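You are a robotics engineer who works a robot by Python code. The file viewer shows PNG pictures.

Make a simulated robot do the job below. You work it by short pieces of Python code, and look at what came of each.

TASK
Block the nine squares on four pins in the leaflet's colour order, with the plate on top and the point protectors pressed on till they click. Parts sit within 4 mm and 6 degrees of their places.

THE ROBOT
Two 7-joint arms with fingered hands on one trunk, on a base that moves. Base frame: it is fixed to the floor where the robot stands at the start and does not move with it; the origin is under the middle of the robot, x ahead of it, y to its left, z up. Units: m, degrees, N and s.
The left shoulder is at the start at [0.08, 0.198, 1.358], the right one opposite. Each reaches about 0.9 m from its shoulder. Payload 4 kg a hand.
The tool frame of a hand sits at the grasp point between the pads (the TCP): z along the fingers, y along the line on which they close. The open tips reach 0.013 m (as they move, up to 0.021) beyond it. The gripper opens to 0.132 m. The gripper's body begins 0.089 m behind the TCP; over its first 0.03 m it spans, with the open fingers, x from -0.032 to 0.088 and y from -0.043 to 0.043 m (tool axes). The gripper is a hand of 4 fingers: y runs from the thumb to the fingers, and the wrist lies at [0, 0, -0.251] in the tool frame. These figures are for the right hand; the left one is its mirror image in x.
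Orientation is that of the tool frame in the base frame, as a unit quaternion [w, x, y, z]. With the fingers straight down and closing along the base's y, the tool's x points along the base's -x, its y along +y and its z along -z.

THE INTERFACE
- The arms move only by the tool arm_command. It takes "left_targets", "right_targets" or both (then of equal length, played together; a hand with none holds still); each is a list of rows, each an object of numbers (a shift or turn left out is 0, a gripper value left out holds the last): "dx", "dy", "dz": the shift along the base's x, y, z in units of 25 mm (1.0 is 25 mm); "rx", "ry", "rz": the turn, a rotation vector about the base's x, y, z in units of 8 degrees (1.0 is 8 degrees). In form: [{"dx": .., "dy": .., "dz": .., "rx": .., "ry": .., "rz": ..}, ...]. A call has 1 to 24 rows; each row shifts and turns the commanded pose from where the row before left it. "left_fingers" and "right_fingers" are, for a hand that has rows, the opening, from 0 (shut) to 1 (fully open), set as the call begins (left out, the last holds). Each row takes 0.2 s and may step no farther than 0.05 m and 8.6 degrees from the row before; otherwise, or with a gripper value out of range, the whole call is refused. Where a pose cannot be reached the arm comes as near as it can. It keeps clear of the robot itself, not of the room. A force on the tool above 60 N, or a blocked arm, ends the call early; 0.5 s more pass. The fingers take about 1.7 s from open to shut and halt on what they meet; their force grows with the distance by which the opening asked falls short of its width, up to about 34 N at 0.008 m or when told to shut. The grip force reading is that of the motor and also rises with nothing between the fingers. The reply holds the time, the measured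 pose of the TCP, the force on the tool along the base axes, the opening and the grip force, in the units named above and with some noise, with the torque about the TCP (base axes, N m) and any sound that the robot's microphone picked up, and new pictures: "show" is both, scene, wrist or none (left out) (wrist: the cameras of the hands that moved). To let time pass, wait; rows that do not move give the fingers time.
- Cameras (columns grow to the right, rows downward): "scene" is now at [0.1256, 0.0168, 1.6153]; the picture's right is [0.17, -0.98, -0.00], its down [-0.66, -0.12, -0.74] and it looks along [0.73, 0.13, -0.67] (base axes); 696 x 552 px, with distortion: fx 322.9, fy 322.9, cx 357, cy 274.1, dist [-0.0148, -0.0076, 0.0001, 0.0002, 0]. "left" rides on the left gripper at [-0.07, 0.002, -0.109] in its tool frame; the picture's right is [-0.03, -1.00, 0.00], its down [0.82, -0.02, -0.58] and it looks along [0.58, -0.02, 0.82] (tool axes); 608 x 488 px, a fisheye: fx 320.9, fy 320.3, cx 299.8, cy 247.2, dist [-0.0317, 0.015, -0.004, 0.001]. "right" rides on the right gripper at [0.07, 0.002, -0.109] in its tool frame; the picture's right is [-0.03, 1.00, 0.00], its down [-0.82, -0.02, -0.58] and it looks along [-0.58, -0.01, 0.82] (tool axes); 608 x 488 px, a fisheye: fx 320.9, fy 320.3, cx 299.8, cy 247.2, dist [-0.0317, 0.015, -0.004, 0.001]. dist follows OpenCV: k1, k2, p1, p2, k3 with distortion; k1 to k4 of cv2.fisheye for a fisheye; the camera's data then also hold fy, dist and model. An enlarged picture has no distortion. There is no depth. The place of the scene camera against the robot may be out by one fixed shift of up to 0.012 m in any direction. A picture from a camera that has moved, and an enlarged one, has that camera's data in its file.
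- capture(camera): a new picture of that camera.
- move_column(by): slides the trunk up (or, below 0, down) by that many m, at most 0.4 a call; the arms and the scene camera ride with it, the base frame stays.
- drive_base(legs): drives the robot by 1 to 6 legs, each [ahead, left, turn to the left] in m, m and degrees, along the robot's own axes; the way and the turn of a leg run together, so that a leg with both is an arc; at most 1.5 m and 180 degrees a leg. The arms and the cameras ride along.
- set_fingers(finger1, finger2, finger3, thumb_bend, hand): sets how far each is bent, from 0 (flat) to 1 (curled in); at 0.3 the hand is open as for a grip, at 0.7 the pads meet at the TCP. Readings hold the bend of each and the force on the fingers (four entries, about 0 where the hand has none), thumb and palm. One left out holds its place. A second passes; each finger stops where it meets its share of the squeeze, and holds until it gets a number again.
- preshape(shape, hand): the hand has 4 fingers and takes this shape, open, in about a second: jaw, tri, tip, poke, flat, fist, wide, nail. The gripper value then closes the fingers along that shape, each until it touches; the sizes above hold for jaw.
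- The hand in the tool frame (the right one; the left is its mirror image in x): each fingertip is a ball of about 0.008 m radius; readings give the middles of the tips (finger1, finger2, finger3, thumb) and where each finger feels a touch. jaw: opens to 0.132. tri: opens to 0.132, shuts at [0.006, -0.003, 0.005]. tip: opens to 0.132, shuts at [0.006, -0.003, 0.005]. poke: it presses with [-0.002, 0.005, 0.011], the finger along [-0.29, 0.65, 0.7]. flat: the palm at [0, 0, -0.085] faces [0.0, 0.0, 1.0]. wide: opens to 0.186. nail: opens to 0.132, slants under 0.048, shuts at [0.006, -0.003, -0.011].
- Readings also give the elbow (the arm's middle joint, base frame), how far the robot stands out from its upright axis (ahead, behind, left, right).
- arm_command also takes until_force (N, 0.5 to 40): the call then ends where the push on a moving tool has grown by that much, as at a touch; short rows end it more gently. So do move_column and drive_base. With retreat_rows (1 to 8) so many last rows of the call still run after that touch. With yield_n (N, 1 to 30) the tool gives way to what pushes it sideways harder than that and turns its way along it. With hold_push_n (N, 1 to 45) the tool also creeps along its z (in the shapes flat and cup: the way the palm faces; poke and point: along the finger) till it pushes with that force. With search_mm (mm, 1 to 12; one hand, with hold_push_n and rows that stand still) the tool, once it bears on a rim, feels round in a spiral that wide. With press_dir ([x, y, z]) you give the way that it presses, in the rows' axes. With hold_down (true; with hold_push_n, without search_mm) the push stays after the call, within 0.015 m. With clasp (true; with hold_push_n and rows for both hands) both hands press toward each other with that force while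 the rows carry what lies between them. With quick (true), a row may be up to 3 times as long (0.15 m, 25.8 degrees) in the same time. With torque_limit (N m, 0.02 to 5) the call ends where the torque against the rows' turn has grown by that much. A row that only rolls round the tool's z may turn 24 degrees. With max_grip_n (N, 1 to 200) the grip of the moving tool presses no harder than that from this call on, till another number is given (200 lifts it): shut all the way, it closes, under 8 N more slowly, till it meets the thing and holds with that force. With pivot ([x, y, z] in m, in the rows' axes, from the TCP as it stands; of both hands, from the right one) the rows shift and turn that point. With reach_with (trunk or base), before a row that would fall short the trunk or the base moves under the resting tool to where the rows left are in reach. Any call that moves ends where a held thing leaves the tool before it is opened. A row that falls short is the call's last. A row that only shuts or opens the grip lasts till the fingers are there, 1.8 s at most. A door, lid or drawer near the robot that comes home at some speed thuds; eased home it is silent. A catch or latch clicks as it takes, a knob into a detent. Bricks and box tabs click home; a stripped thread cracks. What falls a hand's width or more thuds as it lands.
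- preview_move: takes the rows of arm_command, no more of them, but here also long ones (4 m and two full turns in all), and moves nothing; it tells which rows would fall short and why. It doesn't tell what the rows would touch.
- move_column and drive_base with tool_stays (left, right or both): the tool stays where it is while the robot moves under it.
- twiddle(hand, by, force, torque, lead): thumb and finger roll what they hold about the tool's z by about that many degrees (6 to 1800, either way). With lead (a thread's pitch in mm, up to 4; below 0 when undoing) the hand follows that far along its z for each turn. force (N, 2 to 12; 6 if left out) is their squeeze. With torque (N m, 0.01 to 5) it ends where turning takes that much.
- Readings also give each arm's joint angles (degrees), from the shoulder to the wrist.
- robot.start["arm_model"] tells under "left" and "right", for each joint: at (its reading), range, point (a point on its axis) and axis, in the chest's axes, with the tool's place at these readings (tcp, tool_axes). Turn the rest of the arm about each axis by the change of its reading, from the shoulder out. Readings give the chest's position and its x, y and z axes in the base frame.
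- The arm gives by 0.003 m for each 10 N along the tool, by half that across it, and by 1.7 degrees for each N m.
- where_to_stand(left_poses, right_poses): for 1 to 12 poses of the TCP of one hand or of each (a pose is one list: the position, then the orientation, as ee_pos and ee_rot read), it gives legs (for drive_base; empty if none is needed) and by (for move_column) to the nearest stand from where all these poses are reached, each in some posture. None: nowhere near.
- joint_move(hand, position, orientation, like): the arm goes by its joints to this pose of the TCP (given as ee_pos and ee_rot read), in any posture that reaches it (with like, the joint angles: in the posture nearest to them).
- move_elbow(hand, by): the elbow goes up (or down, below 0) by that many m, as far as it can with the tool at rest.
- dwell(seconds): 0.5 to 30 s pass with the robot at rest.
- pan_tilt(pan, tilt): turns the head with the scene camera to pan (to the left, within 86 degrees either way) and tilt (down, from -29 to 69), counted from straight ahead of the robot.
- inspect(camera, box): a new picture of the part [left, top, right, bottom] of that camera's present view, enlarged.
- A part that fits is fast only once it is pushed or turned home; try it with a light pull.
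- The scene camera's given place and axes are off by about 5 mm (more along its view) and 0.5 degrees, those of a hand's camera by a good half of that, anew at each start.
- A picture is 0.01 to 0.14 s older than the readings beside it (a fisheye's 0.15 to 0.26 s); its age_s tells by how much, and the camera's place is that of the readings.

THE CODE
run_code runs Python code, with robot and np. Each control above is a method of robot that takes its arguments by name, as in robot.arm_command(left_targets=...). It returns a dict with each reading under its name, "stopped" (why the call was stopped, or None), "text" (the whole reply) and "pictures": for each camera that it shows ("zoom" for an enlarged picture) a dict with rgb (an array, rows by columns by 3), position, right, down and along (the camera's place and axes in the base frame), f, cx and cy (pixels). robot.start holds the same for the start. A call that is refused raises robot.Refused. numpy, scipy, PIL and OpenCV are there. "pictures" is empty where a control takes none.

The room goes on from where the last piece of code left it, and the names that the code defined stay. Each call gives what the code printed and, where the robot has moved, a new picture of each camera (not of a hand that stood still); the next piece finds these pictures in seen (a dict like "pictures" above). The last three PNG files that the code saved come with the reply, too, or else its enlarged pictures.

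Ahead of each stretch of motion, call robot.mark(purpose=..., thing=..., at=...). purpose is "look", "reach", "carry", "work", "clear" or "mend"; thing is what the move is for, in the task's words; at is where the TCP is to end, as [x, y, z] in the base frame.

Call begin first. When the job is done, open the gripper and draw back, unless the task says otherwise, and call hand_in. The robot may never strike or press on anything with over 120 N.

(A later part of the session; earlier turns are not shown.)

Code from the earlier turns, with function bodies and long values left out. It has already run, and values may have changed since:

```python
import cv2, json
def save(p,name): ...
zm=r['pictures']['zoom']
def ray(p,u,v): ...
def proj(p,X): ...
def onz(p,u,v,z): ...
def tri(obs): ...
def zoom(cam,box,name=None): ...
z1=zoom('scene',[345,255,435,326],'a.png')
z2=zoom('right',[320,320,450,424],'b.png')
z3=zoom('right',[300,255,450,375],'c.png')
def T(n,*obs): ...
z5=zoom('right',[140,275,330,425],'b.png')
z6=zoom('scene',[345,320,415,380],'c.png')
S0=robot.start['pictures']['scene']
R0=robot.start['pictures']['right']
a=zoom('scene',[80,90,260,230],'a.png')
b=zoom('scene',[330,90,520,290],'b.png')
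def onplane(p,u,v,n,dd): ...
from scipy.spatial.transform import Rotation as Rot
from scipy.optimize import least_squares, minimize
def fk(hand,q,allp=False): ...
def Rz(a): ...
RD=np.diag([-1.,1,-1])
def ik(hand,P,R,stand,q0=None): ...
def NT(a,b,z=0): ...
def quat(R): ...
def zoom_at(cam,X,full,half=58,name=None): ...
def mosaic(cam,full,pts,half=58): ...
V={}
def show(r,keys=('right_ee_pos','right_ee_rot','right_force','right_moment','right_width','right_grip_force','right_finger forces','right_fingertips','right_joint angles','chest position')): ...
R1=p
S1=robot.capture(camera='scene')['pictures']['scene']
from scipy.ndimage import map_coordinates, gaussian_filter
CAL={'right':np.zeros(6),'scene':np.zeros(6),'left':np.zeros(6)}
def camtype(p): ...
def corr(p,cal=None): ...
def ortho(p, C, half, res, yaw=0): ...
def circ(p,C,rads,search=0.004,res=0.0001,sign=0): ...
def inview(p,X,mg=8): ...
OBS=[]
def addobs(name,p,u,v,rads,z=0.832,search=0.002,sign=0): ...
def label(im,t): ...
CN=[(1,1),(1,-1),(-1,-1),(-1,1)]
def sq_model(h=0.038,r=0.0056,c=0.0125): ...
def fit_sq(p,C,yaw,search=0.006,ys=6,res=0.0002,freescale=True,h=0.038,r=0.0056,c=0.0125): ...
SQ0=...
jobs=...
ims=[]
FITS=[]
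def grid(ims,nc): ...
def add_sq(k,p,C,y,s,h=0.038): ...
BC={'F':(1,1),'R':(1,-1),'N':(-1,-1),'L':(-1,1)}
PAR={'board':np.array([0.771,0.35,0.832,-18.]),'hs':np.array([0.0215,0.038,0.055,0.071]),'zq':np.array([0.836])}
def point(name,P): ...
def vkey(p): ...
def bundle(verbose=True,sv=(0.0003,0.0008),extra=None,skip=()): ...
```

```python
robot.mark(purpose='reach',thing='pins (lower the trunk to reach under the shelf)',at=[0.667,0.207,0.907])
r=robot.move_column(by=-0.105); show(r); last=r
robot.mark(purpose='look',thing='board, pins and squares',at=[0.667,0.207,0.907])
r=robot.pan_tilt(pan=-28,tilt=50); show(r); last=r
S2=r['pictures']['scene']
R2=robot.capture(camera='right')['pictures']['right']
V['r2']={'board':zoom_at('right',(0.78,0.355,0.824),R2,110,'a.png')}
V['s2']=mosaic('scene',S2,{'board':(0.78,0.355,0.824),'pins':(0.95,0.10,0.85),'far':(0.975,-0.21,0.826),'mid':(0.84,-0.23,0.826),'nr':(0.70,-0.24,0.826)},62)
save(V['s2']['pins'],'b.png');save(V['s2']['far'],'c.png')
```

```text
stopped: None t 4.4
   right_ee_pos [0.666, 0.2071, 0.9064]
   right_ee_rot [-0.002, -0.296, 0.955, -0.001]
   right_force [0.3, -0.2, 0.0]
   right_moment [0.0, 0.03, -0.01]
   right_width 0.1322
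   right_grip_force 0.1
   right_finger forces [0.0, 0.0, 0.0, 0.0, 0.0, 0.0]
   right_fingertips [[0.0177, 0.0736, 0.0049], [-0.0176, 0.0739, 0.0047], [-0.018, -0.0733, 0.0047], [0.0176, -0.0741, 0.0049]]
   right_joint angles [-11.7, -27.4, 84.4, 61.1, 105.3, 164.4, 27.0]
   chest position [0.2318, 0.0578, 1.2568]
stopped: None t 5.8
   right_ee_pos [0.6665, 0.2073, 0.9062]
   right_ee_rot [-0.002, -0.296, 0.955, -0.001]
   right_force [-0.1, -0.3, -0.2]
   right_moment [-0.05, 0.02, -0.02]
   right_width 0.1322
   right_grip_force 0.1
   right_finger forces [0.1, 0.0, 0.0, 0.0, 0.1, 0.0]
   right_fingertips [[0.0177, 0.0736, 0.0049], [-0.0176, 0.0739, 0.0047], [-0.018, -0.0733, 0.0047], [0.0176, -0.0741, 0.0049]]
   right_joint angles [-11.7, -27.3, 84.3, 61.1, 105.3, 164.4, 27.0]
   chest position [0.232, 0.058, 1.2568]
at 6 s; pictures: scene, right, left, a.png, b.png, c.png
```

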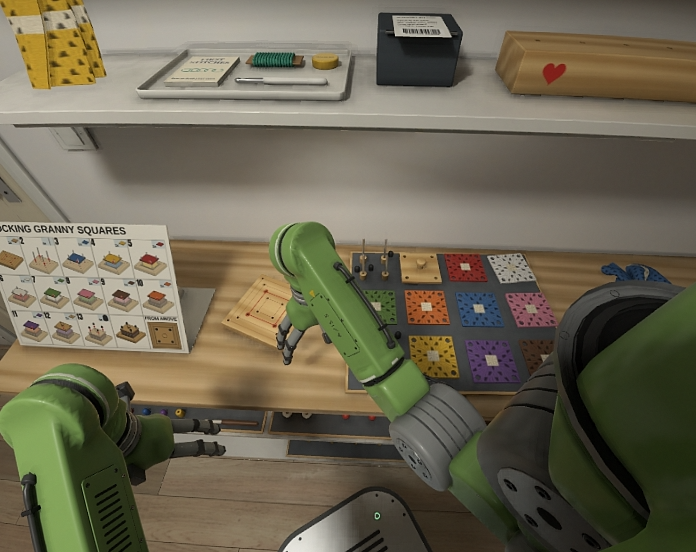

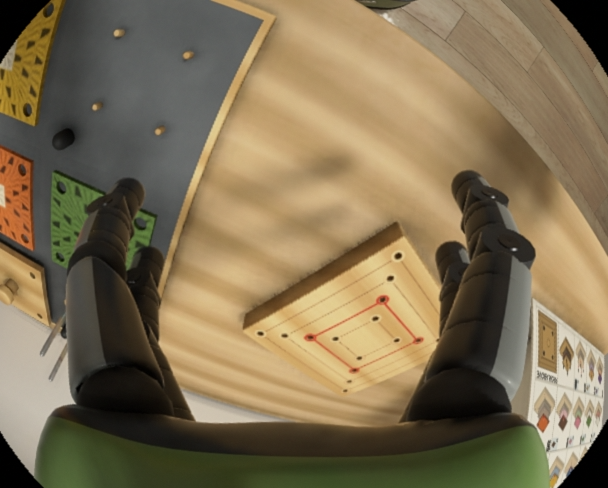

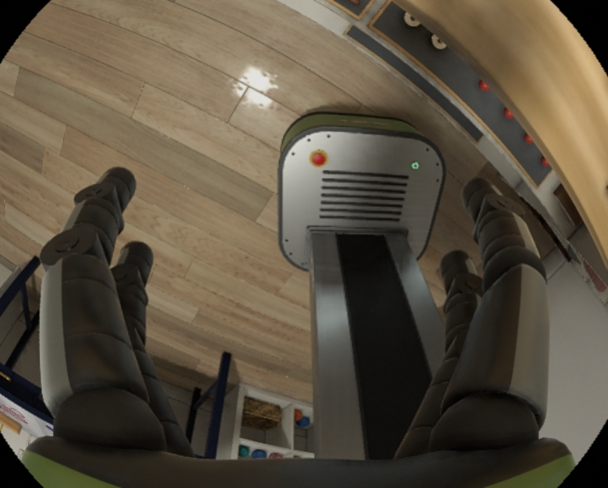

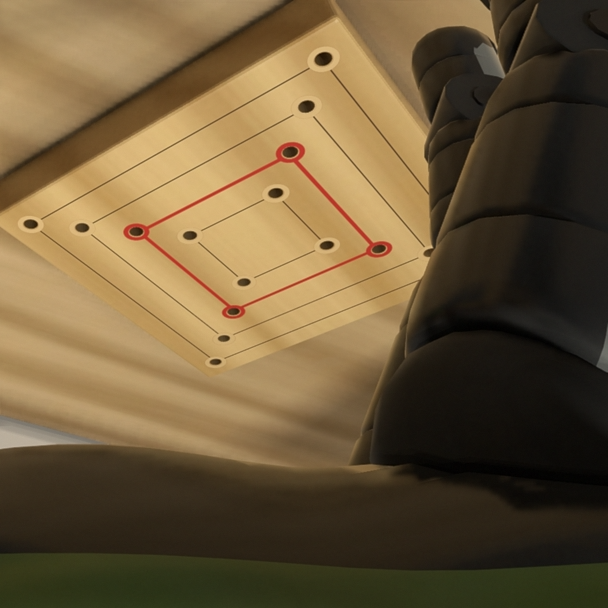

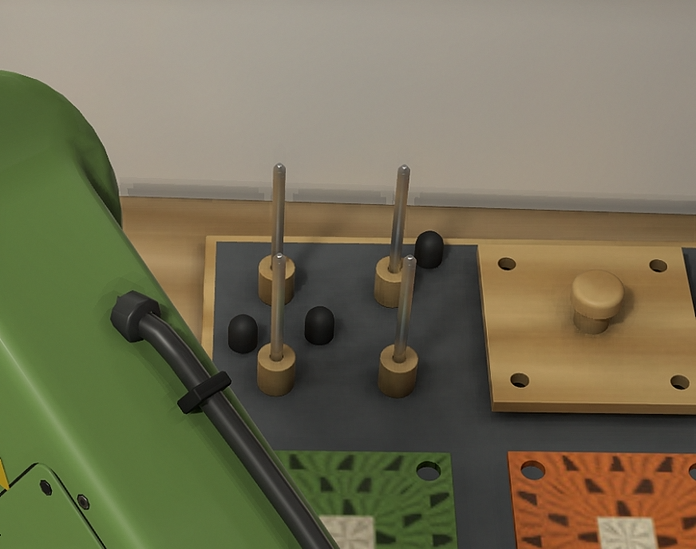

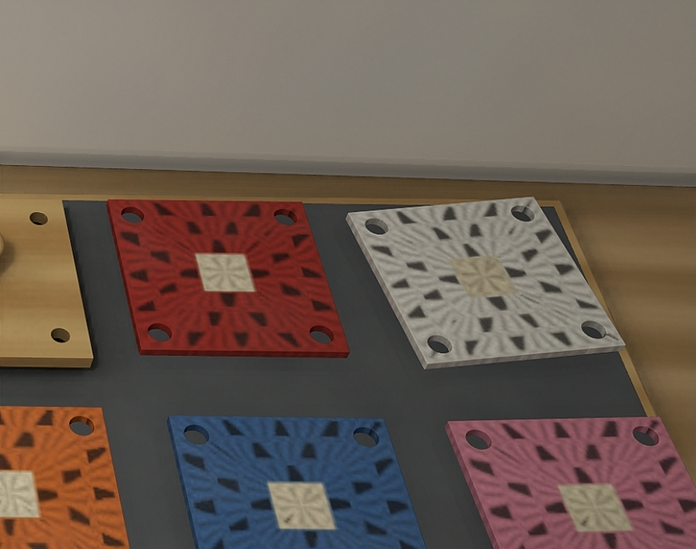

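```python
def add_board(p,names=None,rmin=0.0025,rmax=0.0033,smin=0.4,verbose=False):
    q=corr(p);out=[]
    for c_ in 'FRNL':
        for i in range(4):
            nm=f'b{c_}{i}'
            if names and nm[1:] not in names: continue
            X0=point(nm,PAR)
            if not inview(q,X0,15): continue
            X,r_,s=circ(q,X0,[0.0029],search=0.002,sign=1)
            ok=rmin<r_<rmax and s>smin
            if verbose: print(nm,((X-X0)*1e3).round(2),round(r_*1e3,2),round(s,2),ok)
            if ok: uv=proj(q,X)[0];OBS.append((nm,p,uv[0],uv[1]));out.append(X-X0)
    print('board obs',len(out),(np.mean(out,0)*1e3).round(2) if out else '')
def add_square(k,p,ims=None,search=0.003):
    x=PAR['q:'+k];C0=np.array([x[0],x[1],PAR['zq'][0]]);h=PAR['hs'][1]
    C,y,s,sc,vis=fit_sq(p,C0,x[2],search=search,ys=0,h=h,r=0.00575,c=0.0128)
    print(k,((C-C0)*1e3).round(2),round(y-x[2],2),round(s,4),round(sc,3))
    add_sq(k,p,C,y,s,h)
    if ims is not None: ims.append(label(cv2.resize(vis,(330,330),interpolation=cv2.INTER_AREA),k))
add_board(V['r2']['board'],[a+str(i) for a in 'FRNL' for i in range(4) if a+str(i)!='L3' and a+str(i)!='L2']);add_board(V['s2']['board'],['L0','L1','L2','L3','F1','F2','F3','F0','N0','N1','N2'])
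ims=[]
for k,vn in [('red','far'),('white','far'),('blue','mid'),('pink','mid'),('purple','nr')]: add_square(k,V['s2'][vn],ims)
V['s2']['oy']=zoom_at('scene',(0.76,-0.04,0.826),S2,62)
for k in ('orange','yellow'): add_square(k,V['s2']['oy'],ims)
e,_=bundle()
save(grid(ims,4),'a.png')
V['s2']['pinz']=zoom_at('scene',(0.955,0.10,0.845),S2,36,'b.png')
V['r2']['pins']=zoom('right',[0,270,110,400],'c.png')
```

```text
board obs 14 [0.49 0.71 0.  ]
board obs 11 [ 0.67 -0.92  0.  ]
red [ 1.27 -1.46  0.  ] 0.03 1.0015 0.402
white [ 1.64 -1.3   0.  ] 0.18 1.0018 0.361
blue [ 0.91 -1.26  0.  ] 0.04 1.0014 0.374
pink [ 1.01 -1.14  0.  ] 0.14 1.0013 0.37
purple [ 0.82 -1.29  0.  ] 0.11 1.0011 0.365
orange [ 0.88 -1.35  0.  ] -0.02 1.0015 0.439
yellow [ 0.57 -1.34  0.  ] -0.05 1.0011 0.373
board [  0.7778   0.3533   0.825  -18.0834] +- [0.0019 0.0019 0.0026 0.1532]
hs [0.022  0.039  0.0561 0.0721] +- [0.0001 0.0001 0.0002 0.0002]
zq [0.827] +- [0.0026]
q:green [0.8092 0.0912 5.1712] +- [0.0022 0.002  0.2343]
q:orange [ 0.8221 -0.0348  5.1764] +- [0.0024 0.0021 0.1726]
q:blue [ 0.8297 -0.1652  5.1694] +- [0.0026 0.0022 0.1799]
q:pink [ 0.8427 -0.2958  7.6645] +- [0.0028 0.0024 0.2046]
q:yellow [ 0.6895 -0.0453  5.1948] +- [0.0021 0.0018 0.167 ]
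q:purple [ 0.6918 -0.1746  5.1615] +- [0.0023 0.002  0.1852]
q:brown [ 0.7062 -0.3003  5.1799] +- [0.0025 0.0022 0.2585]
q:red [ 0.9683 -0.1467  5.1588] +- [0.0028 0.0025 0.1803]
q:white [ 0.9796 -0.2742 12.8105] +- [0.0031 0.0026 0.2177]
right [ 0.23 -0.8  -0.89] [ 0.02  -0.37  -0.069] +- [1.49 2.16 2.31] [0.049 0.098 0.125]
scene [-5.32  2.47  8.35] [0.249 0.336 0.175] +- [1.18 2.57 2.32] [0.06  0.108 0.116]
[0.1256 0.0168 1.6153] 28 rms mm 0.16 [-0.22  0.09 -0.34] [-0.048 -0.024  0.006]
[0.327  0.1435 1.6152] 20 rms mm 0.14 [ 0.35 -0.1   0.41] [ 0.1    0.044 -0.029]
[0.3439 0.0852 1.5022] 39 rms mm 0.06 [-0.1   0.01 -0.04] [-0.024 -0.014  0.024]
[ 0.3733 -0.1204  1.1199] 45 rms mm 0.2 [-0.26  0.19  0.56] [-0.011 -0.015  0.02 ]
[0.6086 0.1685 1.0153] 14 rms mm 0.06 [-0.05 -0.04  0.13] [ 0.003 -0.005 -0.026]
[0.6091 0.1678 1.1192] 24 rms mm 0.12 [ 0.32 -0.15 -1.38] [0.008 0.011 0.004]
at 6 s; pictures: a.png, b.png, c.png
```

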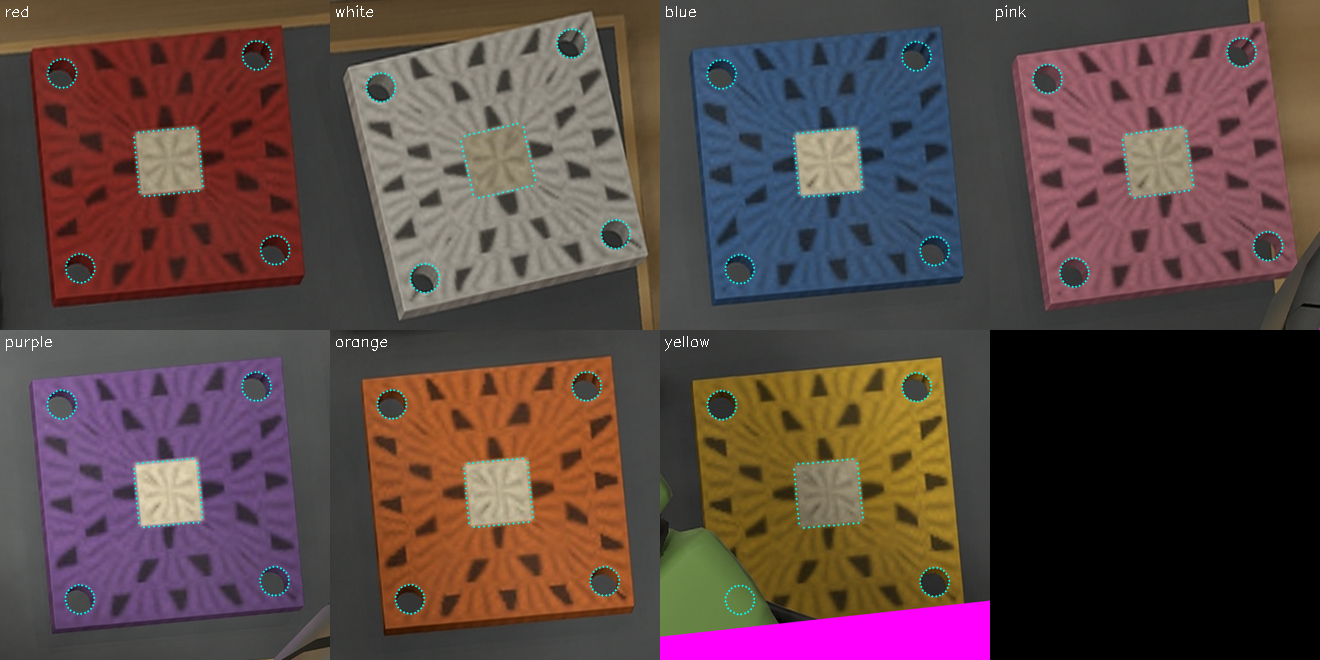

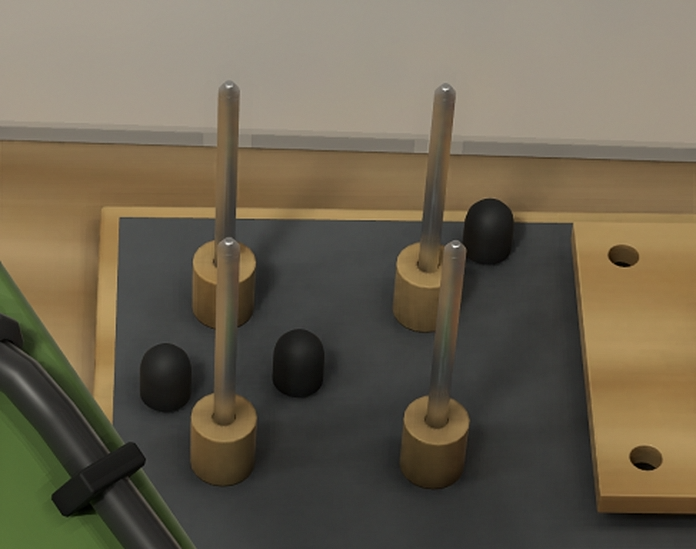

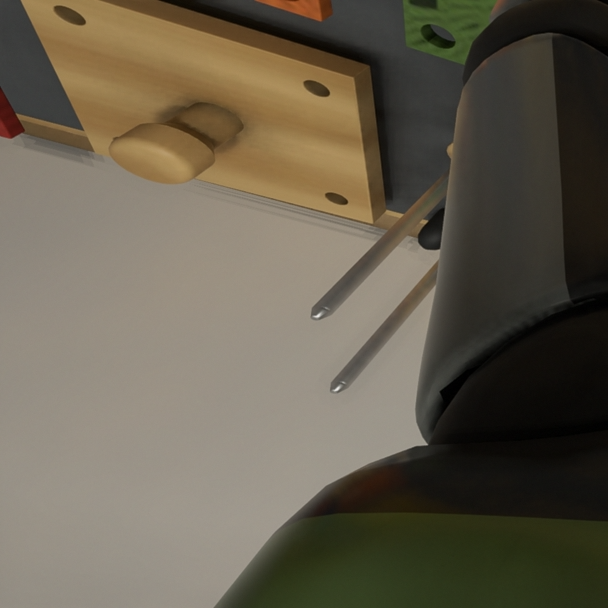

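```python
def TC(nm,*obs): return T(nm,*[(corr(p),u,v) for p,u,v in obs])
pz=V['s2']['pinz'];rp=V['r2']['pins']
PT={}
PT['NR']=TC('topNR',(pz,456,243),(z1,289,153),(rp,314,317));PT['FR']=TC('topFR',(pz,445,86),(z1,291,63),(rp,333,390))
PT['NL']=TC('topNL',(pz,229,240),(z1,147,146));PT['FL']=TC('topFL',(pz,229,83),(z1,156,56))
TC('holdNR',(pz,436,421),(z1,280,273),(z2,374,350));TC('holdFR',(pz,427,264),(z1,283,182),(z2,361,411))
for nm,uv in [('NR',(436,421)),('FR',(427,264)),('NL',(224,417)),('FL',(224,262))]: print(nm,onz(corr(pz),*uv,0.8265))
TC('plate NL',(pz,646,458),(z1,412,302),(z2,245,337),(rp,316,88));TC('plate FL',(pz,624,256),(z1,409,183),(z2,239,419),(rp,336,198))
TC('cap near',(z6,415,143),(z3,404,328),(V['r1']['near'],514,390),(R2,64,139))
TC('cap far',(pz,488,231),(z1,326,166),(z2,310,416))
TC('mat corner',(z6,31,478),(R2,264,20),(R1,277,33))
TC('peg',(z6,336,224),(z3,476,262),(V['r1']['near'],579,348))
d=np.linalg.norm(PT['NR']-corr(pz)['position']);print('mm/px',d/pz['f']*1e3, 'f',pz['f'])
def cut(p,u,v,w=60,k=5):
    x=int(u-w);y=int(v-w);im=cv2.copyMakeBorder(p['rgb'],200,200,200,200,0)[y+200:y+200+2*w,x+200:x+200+2*w]
    return cv2.resize(im,None,fx=k,fy=k,interpolation=cv2.INTER_CUBIC)
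save(grid([cut(pz,229,110),cut(pz,224,430),cut(pz,298,362),cut(rp,330,340)],2),'a.png')
```

```text
topNR [0.9205 0.0721 0.8985] [0.0001 0.0003 0.0003]
topFR [0.9801 0.0777 0.8984] [0.0002 0.0003 0.0006]
topNL [0.9129 0.132  0.9005] [0.0001 0.0001]
topFL [0.9737 0.1375 0.8995] [0. 0.]
holdNR [0.9181 0.0727 0.8284] [0.0002 0.0009 0.0009]
holdFR [0.98   0.0784 0.8263] [0.0004 0.0009 0.0013]
NR [0.9196 0.0725 0.8265]
FR [0.9801 0.0781 0.8265]
NL [0.9146 0.1321 0.8265]
FL [0.9745 0.1377 0.8265]
plate NL [0.9151 0.0133 0.8231] [0.0003 0.0009 0.0009 0.0005]
plate FL [0.9928 0.0203 0.8231] [0.0004 0.0007 0.0008 0.0005]
cap near [0.7411 0.0335 0.8142] [0.0012 0.0006 0.0006 0.0007]
cap far [1.0062 0.0603 0.8157] [0.0001 0.0009 0.0009]
mat corner [0.602  0.1363 0.8065] [0.0011 0.0013 0.0013]
peg [0.7053 0.0558 0.8124] [0.0015 0.0008 0.0007]
mm/px 0.2663737655227706 f 3105.7
at 6 s; pictures: a.png
```

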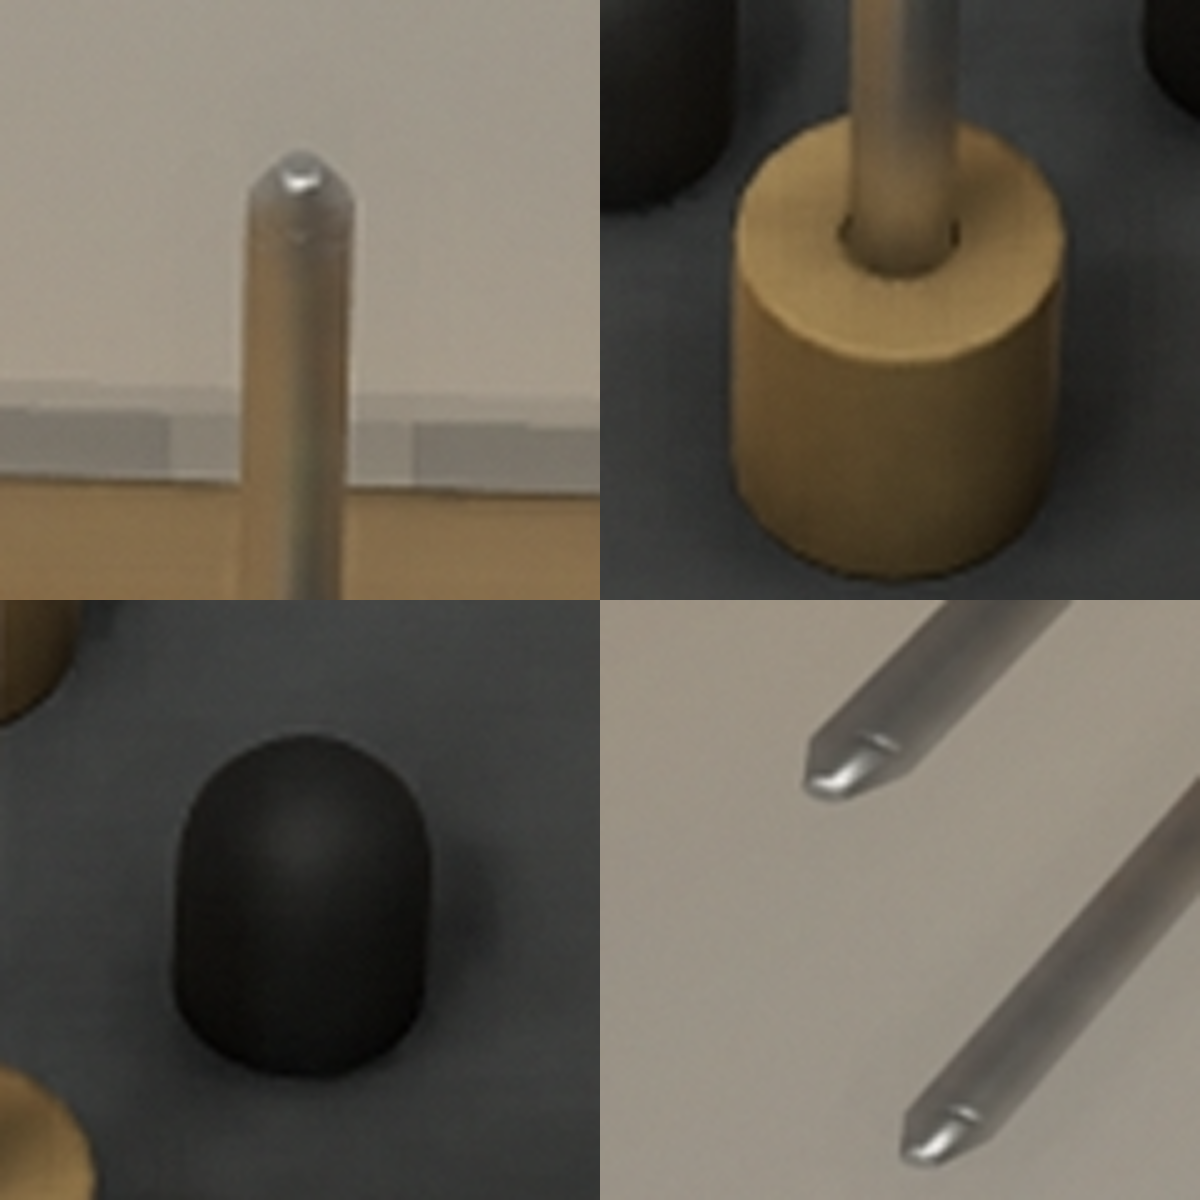

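```python
def Rq(q): return Rot.from_quat([q[1],q[2],q[3],q[0]]).as_matrix()
# tool pose from the hand camera's given pose (finer than the rounded quaternion)
def camR(p):
    R_=np.stack([p['right'],p['down'],p['along']],1).astype(float);U,_,Vt=np.linalg.svd(R_);return U@Vt
print(Rq(last['right_ee_rot']).T@camR(R2), Rq(last['right_ee_rot']).T@(R2['position']-last['right_ee_pos']))
print(Rq(robot.start['right_ee_rot']).T@camR(R0), Rq(robot.start['right_ee_rot']).T@(R0['position']-robot.start['right_ee_pos']))
def draw_ball(im,q,X,r,col=(0,255,255)):
    d=X-q['position'];D=np.linalg.norm(d);d/=D;a=np.cross(d,[0.3,0.2,1]);a/=np.linalg.norm(a);b=np.cross(d,a)
    th=np.linspace(0,2*np.pi,60);rr=r*np.sqrt(1-(r/D)**2)
    P=X-d*r*r/D+rr*(np.outer(np.cos(th),a)+np.outer(np.sin(th),b))
    for u,v in proj(q,P): cv2.circle(im,(int(round(u)),int(round(v))),1,col,-1)
def tips_w(r): return np.array(r['right_ee_pos'])+np.array(r['right_fingertips'])@Rq(r['right_ee_rot']).T
ims=[];TZ=[]
for X in tips_w(last):
    p=zoom_at('right',X,R2,45);im=p['rgb'].copy();draw_ball(im,corr(p),X,0.008);ims.append(im);TZ.append(p)
save(grid(ims,2),'a.png')
p=zoom_at('scene',tips_w(last)[0],S2,40);im=p['rgb'].copy();TZs=p
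for X in tips_w(last): draw_ball(im,corr(p),X,0.008)
save(im,'b.png')
```

```text
[[-0.0275 -0.8149 -0.5789]
 [ 0.9996 -0.0232 -0.0148]
 [-0.0014 -0.5791  0.8153]] [ 0.0702  0.0007 -0.1088]
[[-0.0234 -0.816  -0.5776]
 [ 0.9997 -0.0204 -0.0116]
 [-0.0024 -0.5777  0.8163]] [ 0.069   0.0025 -0.1077]
at 6 s; pictures: a.png, b.png
```

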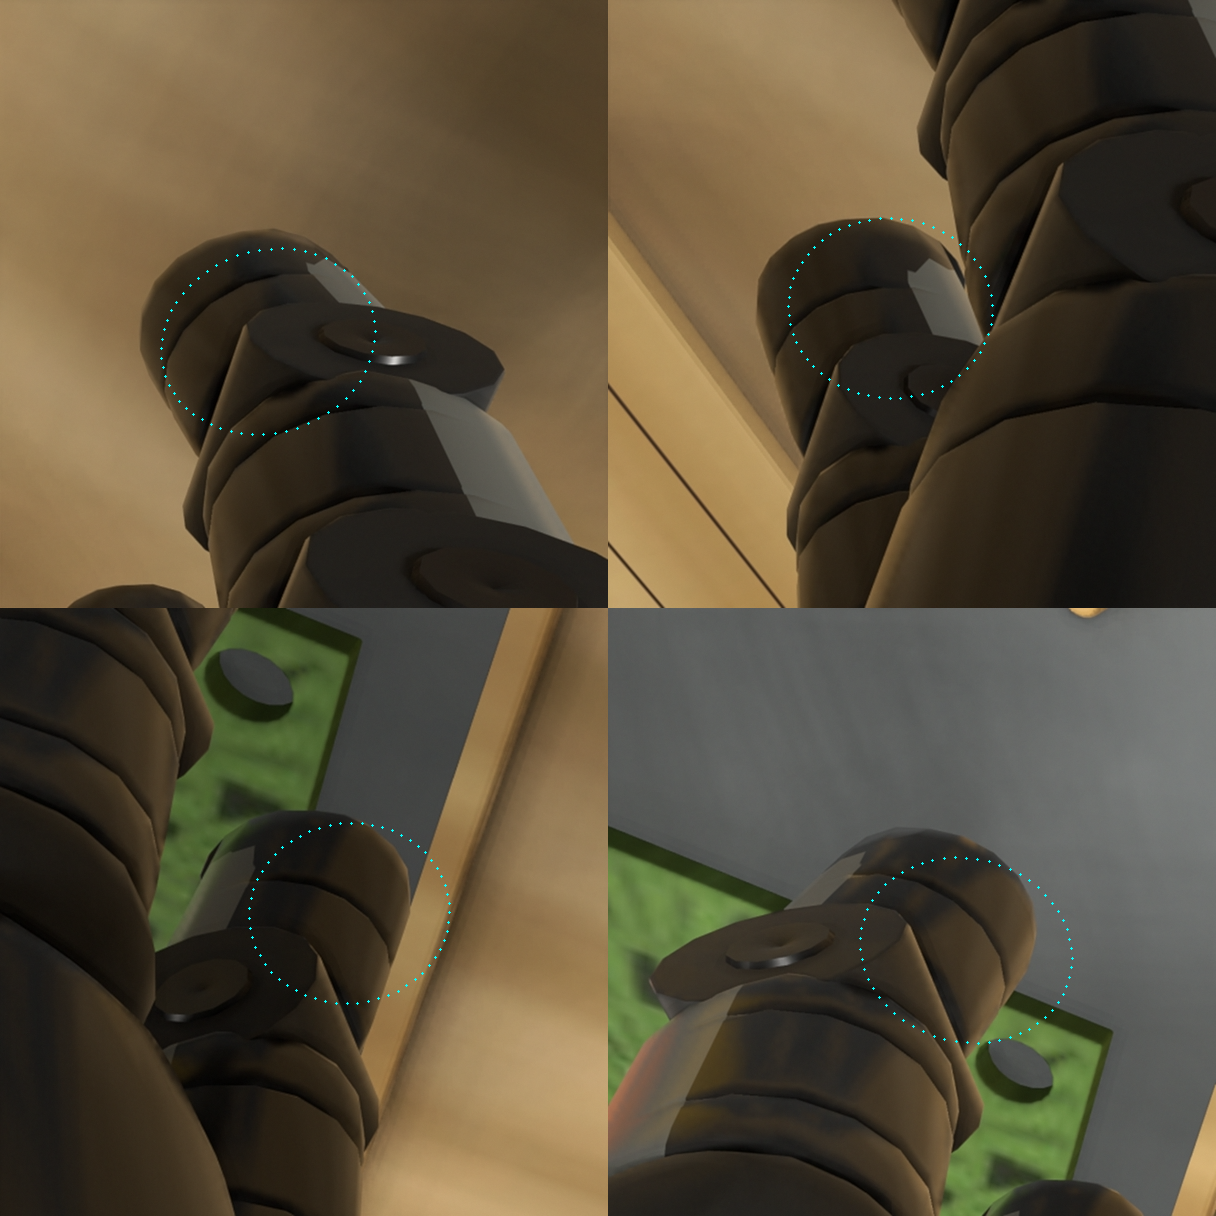

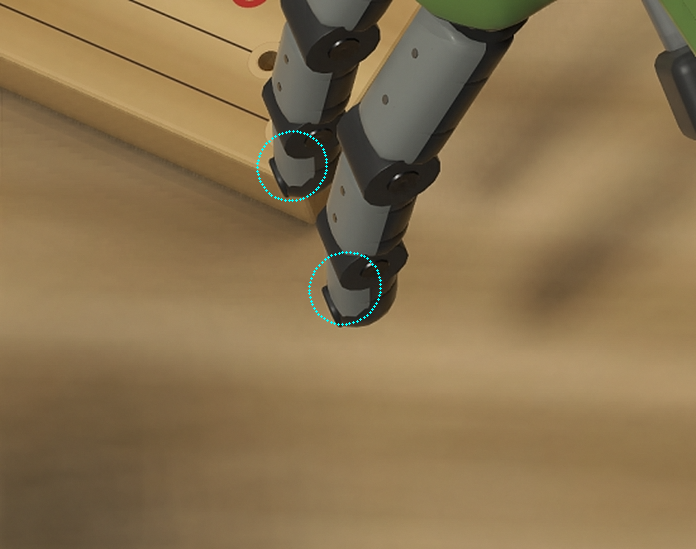

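```python
MS=[(robot.start,R0),(last,R2)]
def mount():
    Rs=[Rq(r['right_ee_rot']).T@camR(p) for r,p in MS];ts=[Rq(r['right_ee_rot']).T@(p['position']-np.array(r['right_ee_pos'])) for r,p in MS]
    return Rot.from_matrix(np.array(Rs)).mean().as_matrix(),np.mean(ts,0)
MR,Mt=mount();Mt=np.array([0.0698,0.0018,-0.1087])
def toolpose(p):
    R_=camR(p)@MR.T;return np.array(p['position'])-R_@Mt,R_
# outline points picked along the free end of each tip, refined to the strongest edge
arcs=[[(143,352),(141,320),(150,287),(172,260),(205,240),(240,231),(275,229),(308,240)],
[(151,310),(150,280),(162,252),(188,230),(220,221),(260,218),(295,223),(325,238)],
[(240,218),(270,206),(305,202),(340,207),(372,221),(395,245),(408,275),(410,295)],
[(275,229),(305,221),(340,223),(375,235),(403,258),(420,290),(427,325),(422,355)]]
def refine_edge(p,pts,cen,w=8):
    g=gaussian_filter(p['rgb'].astype(float),(1.2,1.2,0));out=[]
    for u,v in pts:
        d=np.array([u,v],float)-cen;d/=np.linalg.norm(d);s=np.arange(-w,w+.01,0.25)
        pr=np.stack([map_coordinates(g[...,k],[v+s*d[1],u+s*d[0]],order=1) for k in range(3)],1)
        gg=np.linalg.norm(np.gradient(pr,axis=0),axis=1);out.append(np.array([u,v])+s[gg.argmax()]*d)
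    return np.array(out)
tipsT=np.array(last['right_fingertips']);P_,R_=toolpose(R2)
E=[]
for i,p in enumerate(TZ):
    cen=np.array([(255,335),(255,305),(315,297),(325,320)][i],float)
    pts=refine_edge(p,arcs[i],cen);E.append([camR(p).T@ray(p,u,v)[1] for u,v in pts])
E=np.array(E)
def tipres(cal,rad):
    out=[]
    for i in range(4):
        c_=Rot.from_rotvec(-cal[3:]).apply(MR.T@(tipsT[i]-Mt)-cal[:3])
        out.append(np.linalg.norm(np.cross(E[i],c_),axis=1)-rad)
    return np.concatenate(out)
for rad in (0.008,0.0085,0.009):
    s=least_squares(lambda x:tipres(np.r_[x,CAL['right'][3:]],rad)*1e3,np.zeros(3));print(rad,s.x*1e3,np.sqrt(np.mean(s.fun**2)))
s=least_squares(lambda x:tipres(np.r_[x[:3],CAL['right'][3:]],x[3])*1e3,np.r_[0,0,0,.008]);print(s.x*1e3,np.sqrt(np.mean(s.fun**2)));print(s.fun.reshape(4,-1).round(2))
```

```text
0.008 [1.6799 0.3402 0.0946] 0.4901855138587206
0.0085 [ 1.6672 -0.2764  0.7784] 0.4880091712189188
0.009 [ 1.6484 -0.8877  1.4606] 0.525010631982438
[1.674  0.0157 0.4539 8.2628] 0.482789243202751
[[-0.27 -0.28 -0.03  0.07  0.1   0.04  0.26 -0.22]
 [ 0.45  0.45  0.05 -0.45 -0.84 -1.08 -0.93 -0.71]
 [ 0.01  0.35 -0.16 -0.1  -0.12  0.02 -0.36 -0.06]
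 [ 0.75  0.32  0.81  0.83  0.78  0.58  0.   -0.25]]
at 6 s; pictures: none, as the robot has not moved
```

```python
PAR['tiprad']=np.array([0.0083])
EXTRA=lambda P,cal: np.r_[tipres(cal[0],P['tiprad'][0])/0.0012,(P['tiprad'][0]-0.0083)/0.0003]
e,_=bundle(extra=EXTRA,sv=(0.0004,0.0008))
def pins_est():
    o={}
    for nm,uv in [('NR',(436,421)),('FR',(427,264)),('NL',(224,417)),('FL',(224,262))]: o[nm]=onz(corr(pz),*uv,PAR['zq'][0]-0.0005)
    return o
print(pins_est())
PT['NR']=TC('topNR',(pz,456,243),(z1,289,153),(rp,314,317));PT['FR']=TC('topFR',(pz,445,86),(z1,291,63),(rp,333,390))
robot.mark(purpose='reach',thing='first pin',at=[0.914,0.132,0.89])
r=robot.preshape(shape='tip',hand='right');print(r['text']);last=r
```

```text
board [  0.7776   0.3556   0.8244 -17.8805] +- [0.0007 0.0007 0.001  0.0894]
hs [0.022  0.039  0.0561 0.0721] +- [0.0001 0.0001 0.0001 0.0001]
zq [0.8265] +- [0.001]
q:green [0.8099 0.0937 5.3612] +- [0.0008 0.0006 0.201 ]
q:orange [ 0.8232 -0.0323  5.3756] +- [0.0009 0.0006 0.1208]
q:blue [ 0.8313 -0.1625  5.3707] +- [0.001  0.0007 0.1318]
q:pink [ 0.8447 -0.2931  7.8678] +- [0.0011 0.0009 0.1621]
q:yellow [ 0.6906 -0.0432  5.3935] +- [0.0007 0.0005 0.1123]
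q:purple [ 0.6934 -0.1725  5.3654] +- [0.0008 0.0006 0.1367]
q:brown [ 0.7082 -0.2981  5.3852] +- [0.001  0.0008 0.227 ]
q:red [ 0.9697 -0.1436  5.3569] +- [0.0011 0.0008 0.1322]
q:white [ 0.9815 -0.271  13.0139] +- [0.0013 0.001  0.1786]
tiprad [0.0083] +- [0.0003]
right [ 1.37 -0.07  0.46] [ 0.009 -0.251 -0.237] +- [0.37 0.45 0.75] [0.049 0.069 0.074]
scene [-5.84  2.21  9.58] [0.244 0.208 0.031] +- [0.83 0.99 1.06] [0.059 0.068 0.072]
[0.1256 0.0168 1.6153] 28 rms mm 0.13 [-0.25  0.14 -0.41] [-0.045 -0.012  0.006]
[0.327  0.1435 1.6152] 20 rms mm 0.12 [ 0.56 -0.18  0.68] [ 0.085  0.037 -0.021]
[0.3439 0.0852 1.5022] 39 rms mm 0.06 [-0.24  0.04 -0.14] [-0.021 -0.021  0.014]
[ 0.3733 -0.1204  1.1199] 45 rms mm 0.19 [-0.44  0.29  0.73] [-0.01  -0.011  0.02 ]
[0.6086 0.1685 1.0153] 14 rms mm 0.05 [-0.01 -0.07  0.16] [ 0.003 -0.001 -0.025]
[0.6091 0.1678 1.1192] 24 rms mm 0.11 [ 0.4  -0.24 -1.5 ] [0.007 0.003 0.004]
{'NR': array([0.9203, 0.0751, 0.826 ]), 'FR': array([0.9807, 0.0809, 0.826 ]), 'NL': array([0.9151, 0.1346, 0.826 ]), 'FL': array([0.9749, 0.1404, 0.826 ])}
topNR [0.9211 0.0749 0.8979] [0.0002 0.0004 0.0003]
topFR [0.9808 0.0807 0.8978] [0.     0.0005 0.0005]
clock: 6.8
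left_ee_pos: [0.4129, 0.4002, 0.907]
left_ee_rot: [-0.001, -0.296, 0.955, -0.002]
left_force: [-0.1, -0.2, -0.2]
left_moment: [0.02, -0.01, -0.01]
left_width: 0.132
left_grip_force: 0.1
left_shape: jaw
left_bend: [0.3, 0.3, 0.3, 0.3]
left_finger forces: [0.1, 0.0, 0.0, 0.0, 0.0, 0.0]
left_fingertips: [[-0.018, 0.0737, 0.0052], [0.0179, 0.074, 0.0046], [0.0183, -0.0745, 0.005], [-0.0181, -0.074, 0.0042]]
left_joint angles: [-3.7, -60.3, 93.2, 84.1, 109.6, 159.9, -156.7]
left_elbow: [0.1675, 0.2543, 1.0492]
right_ee_pos: [0.6665, 0.2072, 0.9061]
right_ee_rot: [-0.002, -0.296, 0.955, -0.001]
right_force: [-0.1, -0.2, 0.6]
right_moment: [0.0, 0.01, 0.02]
right_width: 0.1322
right_grip_force: 0.1
right_shape: tip
right_bend: [0.3, 0.3, 0.3, 0.3]
right_finger forces: [0.0, 0.0, 0.0, 0.1, 0.0, 0.0]
right_fingertips: [[0.0177, 0.0736, 0.0049], [-0.0176, 0.0739, 0.0047], [-0.018, -0.0733, 0.0047], [0.0176, -0.0741, 0.0049]]
right_joint angles: [-11.7, -27.3, 84.3, 61.1, 105.3, 164.4, 27.0]
right_elbow: [0.4672, 0.0001, 1.0485]
trunk travel left (down, up): [-0.666, 0.174]
robot x, y, heading: [0.231, 0.0546, 34.3]
stands out: [0.502, 0.275, 0.275, 0.278]
chest position: [0.232, 0.0579, 1.2568]
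chest axes: [[0.8253, 0.5647, -0.0011], [-0.5647, 0.8253, -0.0001], [0.0009, 0.0007, 1.0]]
head pan, tilt: [-28.0, 49.9]
at 7 s; pictures: scene
```

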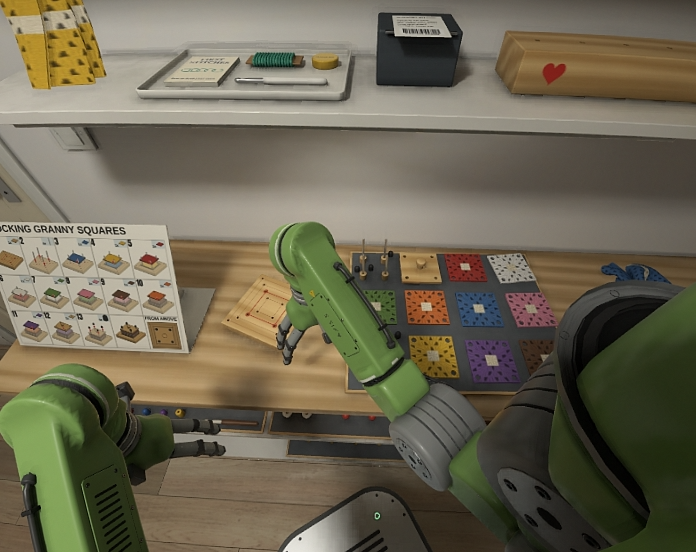

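```python
ims=[]
for full,hand,rr in [(S2,'right',last),(S2,'left',last),(S0,'right',robot.start),(S0,'left',robot.start)]:
    W=np.array(rr[hand+'_ee_pos'])+Rq(rr[hand+'_ee_rot'])@np.array([0,0,-0.251]);q=corr(full);u,v=proj(q,W)[0]
    im=cv2.resize(full['rgb'],None,fx=3,fy=3,interpolation=cv2.INTER_CUBIC);q=dict(q);q['f']*=3;q['fy']*=3;q['cx']=q['cx']*3+1;q['cy']=q['cy']*3+1
    for rad in (0.002,0.05,0.07): draw_ball(im,q,W,rad)
    im=cv2.copyMakeBorder(im,300,300,300,300,0);ims.append(im[int(v*3)+50:int(v*3)+550,int(u*3)+50:int(u*3)+550])
save(grid(ims,2),'a.png')
q=corr(S2)
w0=onz(corr(pz),0,141,0.7975);w1=onz(corr(pz),696,160,0.7975);print(w0,w1)
n=np.array([np.cos(np.radians(5.37)),np.sin(np.radians(5.37)),0]);tt=np.array([-n[1],n[0],0]);print('wall',w0@n,w1@n)
sb=zoom('scene',[300,60,500,200],'b.png')
# shelf front edge from the two head positions
o,d1=ray(corr(b),0,243);_,d2=ray(corr(b),696,277);N1=np.cross(d1,d2)
print(N1,o)
```

```text
[1.0463 0.2185 0.7975] [ 1.0625 -0.0019  0.7975]
wall 1.0621629844868468 1.0576227557539584
[-0.2821 -0.0193 -0.5859] [0.1301 0.0235 1.6072]
at 7 s; pictures: a.png, b.png
```

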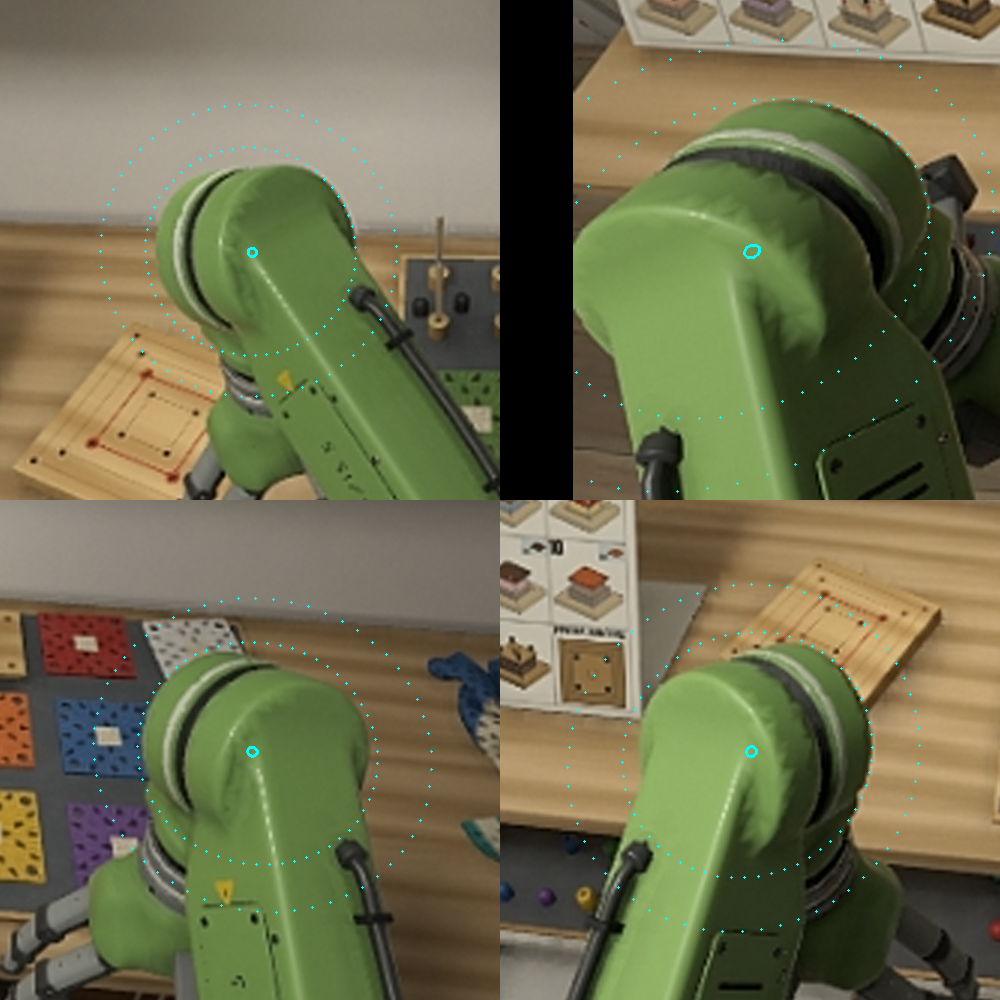

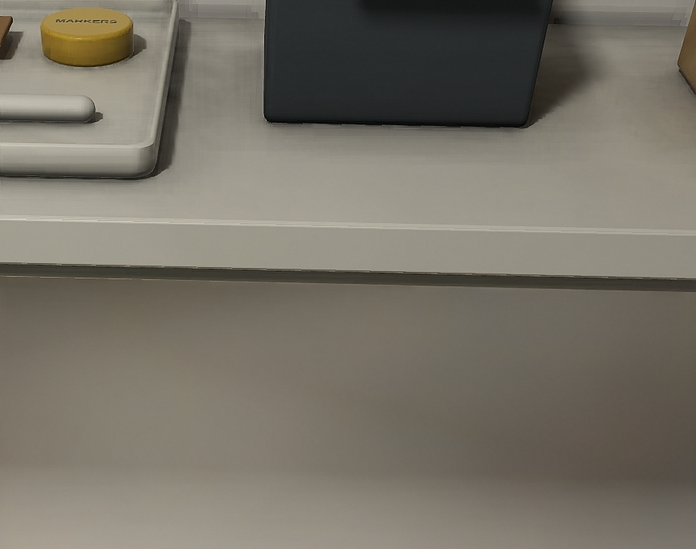

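```python
save(grid([cut(S0,450,40,60,5),cut(S1,398,40,60,5)],2),'a.png')
for full,uv in [(S0,(447,56)),(S0,(451,8)),(S1,(398,36))]:
    X=onplane(corr(full),*uv,n,1.06);print(X,X@tt)
# front lower edge of the shelf: intersect sight planes of two viewpoints
o2,e1=ray(corr(sb),0,264);_,e2=ray(corr(sb),696,278)
for e_ in (e1,e2):
    s_=((o-o2)@N1)/(e_@N1);X=o2+s_*e_;print('edge',X,X@n,X@tt)
```

```text
[ 1.0676 -0.0312  1.4867] -0.13095382380198925
[ 1.0669 -0.0241  1.5774] -0.12385199580190367
[1.0003 0.6845 1.5293] 0.5878370573711618
edge [0.8877 0.249  1.2349] 0.9071529723570265 0.1647979502280977
edge [ 0.8665 -0.0799  1.256 ] 0.8552391256870139 -0.1606426500584439
at 7 s; pictures: a.png
```

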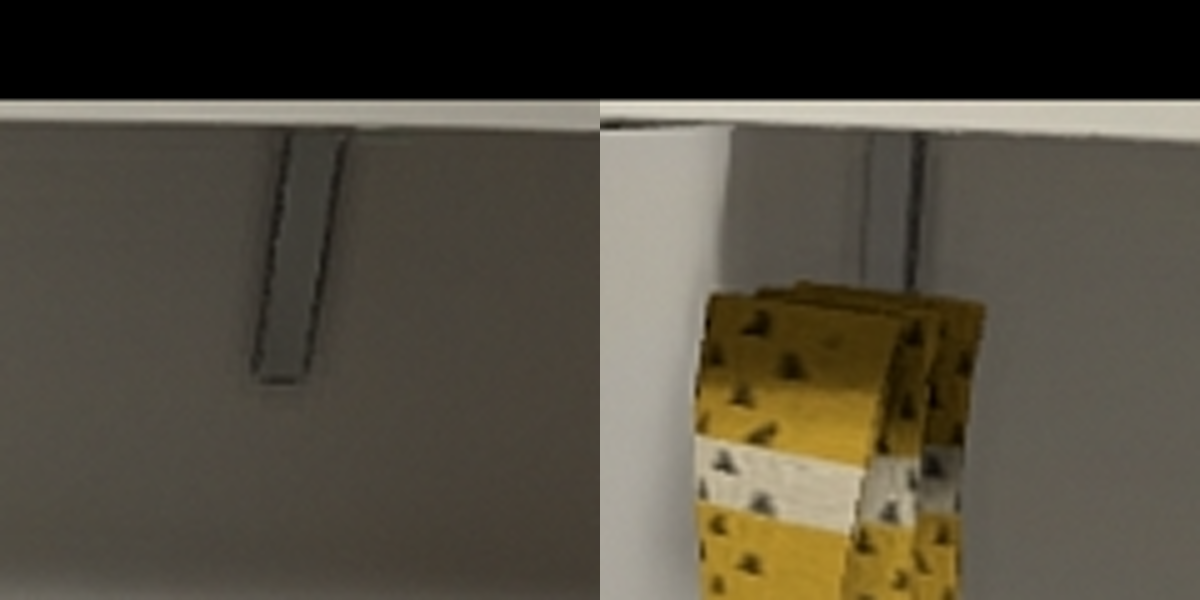

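```python
X=TC('shelf corner',(a,67,283),(S1,296,163));print(X@n)
X=TC('box',(b,202,180),(sb,265,121));print(X@n)
print(onplane(corr(b),380,130,n,1.06),onplane(corr(sb),600,22,n,1.06))
X=onz(corr(sb),350,222,1.297);print('front top',X,X@n,'under',onplane(corr(sb),350,271,n,X@n),onplane(corr(sb),350,283,n,X@n+0.015))
CMD={'p':np.array([0.6665,0.2072,0.9062]),'R':toolpose(R2)[1]}
print(toolpose(R2))
def rows_path(p0,R0_,way,step=0.03,ang=6.0,ease=True):
    # way: list of (pos,R); smooth path, rows limited by step
    P=[np.array(p0,float)]+[np.array(w[0],float) for w in way];Rs=[R0_]+[w[1] for w in way]
    L=[max(np.linalg.norm(P[i+1]-P[i])/step,np.degrees(Rot.from_matrix(Rs[i+1]@Rs[i].T).magnitude())/ang,1e-6) for i in range(len(way))]
    rows=[];pp,RR=P[0],Rs[0]
    for i,l in enumerate(L):
        k=int(np.ceil(l-1e-6)) or 1;rv=Rot.from_matrix(Rs[i+1]@Rs[i].T).as_rotvec()
        for j in range(1,k+1):
            s=j/k;p=P[i]+(P[i+1]-P[i])*s;R_=Rot.from_rotvec(rv*s).as_matrix()@Rs[i]
            d=(p-pp)/0.025;w=np.degrees(Rot.from_matrix(R_@RR.T).as_rotvec())/8
            rows.append(dict(dx=float(d[0]),dy=float(d[1]),dz=float(d[2]),rx=float(w[0]),ry=float(w[1]),rz=float(w[2])));pp,RR=p,R_
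    return rows
def RY(yaw): return Rz(yaw)@RD
PIN=pins_est()
rows=rows_path(CMD['p'],CMD['R'],[((0.80,0.168,0.932),RY(27)),((0.905,0.1345,0.932),RY(20))],step=0.035)
print(len(rows),robot.preview_move(right_targets=rows)['text'])
```

```text
shelf corner [0.7383 0.7452 1.3083] [0.0011 0.0011]
0.8047640443863148
box [0.9115 0.1211 1.2975] [0.0004 0.0004]
0.9188030672767266
[ 1.0683 -0.0385  1.2992] [ 1.0694 -0.0503  1.2986]
front top [0.8099 0.0796 1.297 ] 0.8137485714796678 under [0.81   0.0775 1.2772] [0.8252 0.0765 1.2649]
(array([0.667 , 0.206 , 0.9064]), array([[-0.8259, -0.5639, -0.0022],
       [-0.5639,  0.8259, -0.003 ],
       [ 0.0036, -0.0012, -1.    ]]))
9 every row is in reach
right fingertips at the last pose, as now bent (base frame): [[0.861, 0.196, 0.928], [0.895, 0.209, 0.928], [0.946, 0.07, 0.928], [0.912, 0.057, 0.928]]
at 7 s; pictures: scene
```

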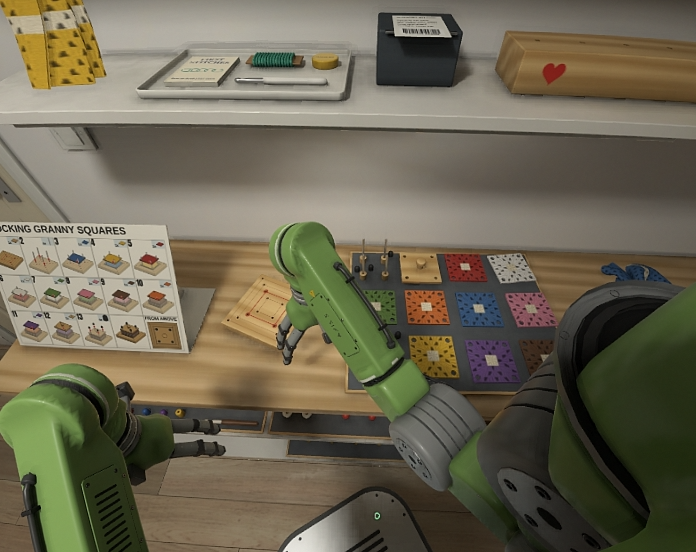

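```python
LOG=[]
def go(way,fingers=None,step=0.035,ang=6.0,extra=0,cam=True,quiet=False,**kw):
    global last,RP
    rows=rows_path(CMD['p'],CMD['R'],way,step,ang) if way else []
    rows+= [dict(dx=0.0)]*extra
    args=dict(right_targets=rows,**kw)
    if fingers is not None: args['right_fingers']=float(fingers)
    r=robot.arm_command(**args);last=r;LOG.append(r['text'])
    if way: CMD['p']=np.array(way[-1][0],float);CMD['R']=way[-1][1]
    RP=robot.capture(camera='right')['pictures']['right']
    MS.append((r,RP));P_,R_=toolpose(RP)
    if not quiet:
        print('stopped:',r['stopped'],'t',r['clock'],'rows',len(rows))
        print('  tcp(cam)',P_,'read',r['right_ee_pos'],'cmd',CMD['p'],'rot err',np.degrees(Rot.from_matrix(R_@CMD['R'].T).as_rotvec()).round(2))
        print('  F',r['right_force'],'M',r['right_moment'],'w',r['right_width'],'grip',r['right_grip_force'],'ff',r['right_finger forces'])
        print('  tips',r['right_fingertips'],'q',r['right_joint angles'],'chest z',r['chest position'][2])
        known=('clock','left_','right_ee','right_force','right_moment','right_width','right_grip_force','right_shape','right_bend','right_finger forces','right_fingertips','right_joint','right_elbow','trunk','robot x','stands out','chest','head pan')
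        for l in r['text'].split('\n'):
            if not l.startswith(known): print('  >',l)
    return r
robot.mark(purpose='reach',thing='first pin',at=[0.919,0.139,0.89])
r=go([((0.80,0.172,0.930),RY(27)),((0.917,0.139,0.930),RY(20))],fingers=0.22)
z=zoom('right',[200,130,400,330],'a.png')
S3=robot.capture(camera='scene')['pictures']['scene']
zs_=zoom_at('scene',(0.92,0.135,0.91),S3,58,'b.png')
```

```text
stopped: None t 9.1 rows 9
  tcp(cam) [0.9164 0.1364 0.9286] read [0.9167, 0.1359, 0.929] cmd [0.917 0.139 0.93 ] rot err [-0.02 -0.14  0.09]
  F [0.6, 0.9, -0.9] M [0.04, -0.02, 0.01] w 0.0251 grip 0.0 ff [0.0, 0.0, 0.1, 0.0, 0.1, 0.0]
  tips [[0.0179, 0.013, 0.0011], [-0.0182, 0.0134, 0.0017], [-0.0169, -0.0129, 0.002], [0.0176, -0.0186, 0.0026]] q [13.2, 26.5, 47.1, 39.0, 120.5, 147.2, 31.6] chest z 1.2596
  > right joints allow a turn about the tool's z of: [150.0, -220.0]
at 9 s; pictures: scene, right, a.png, b.png
```

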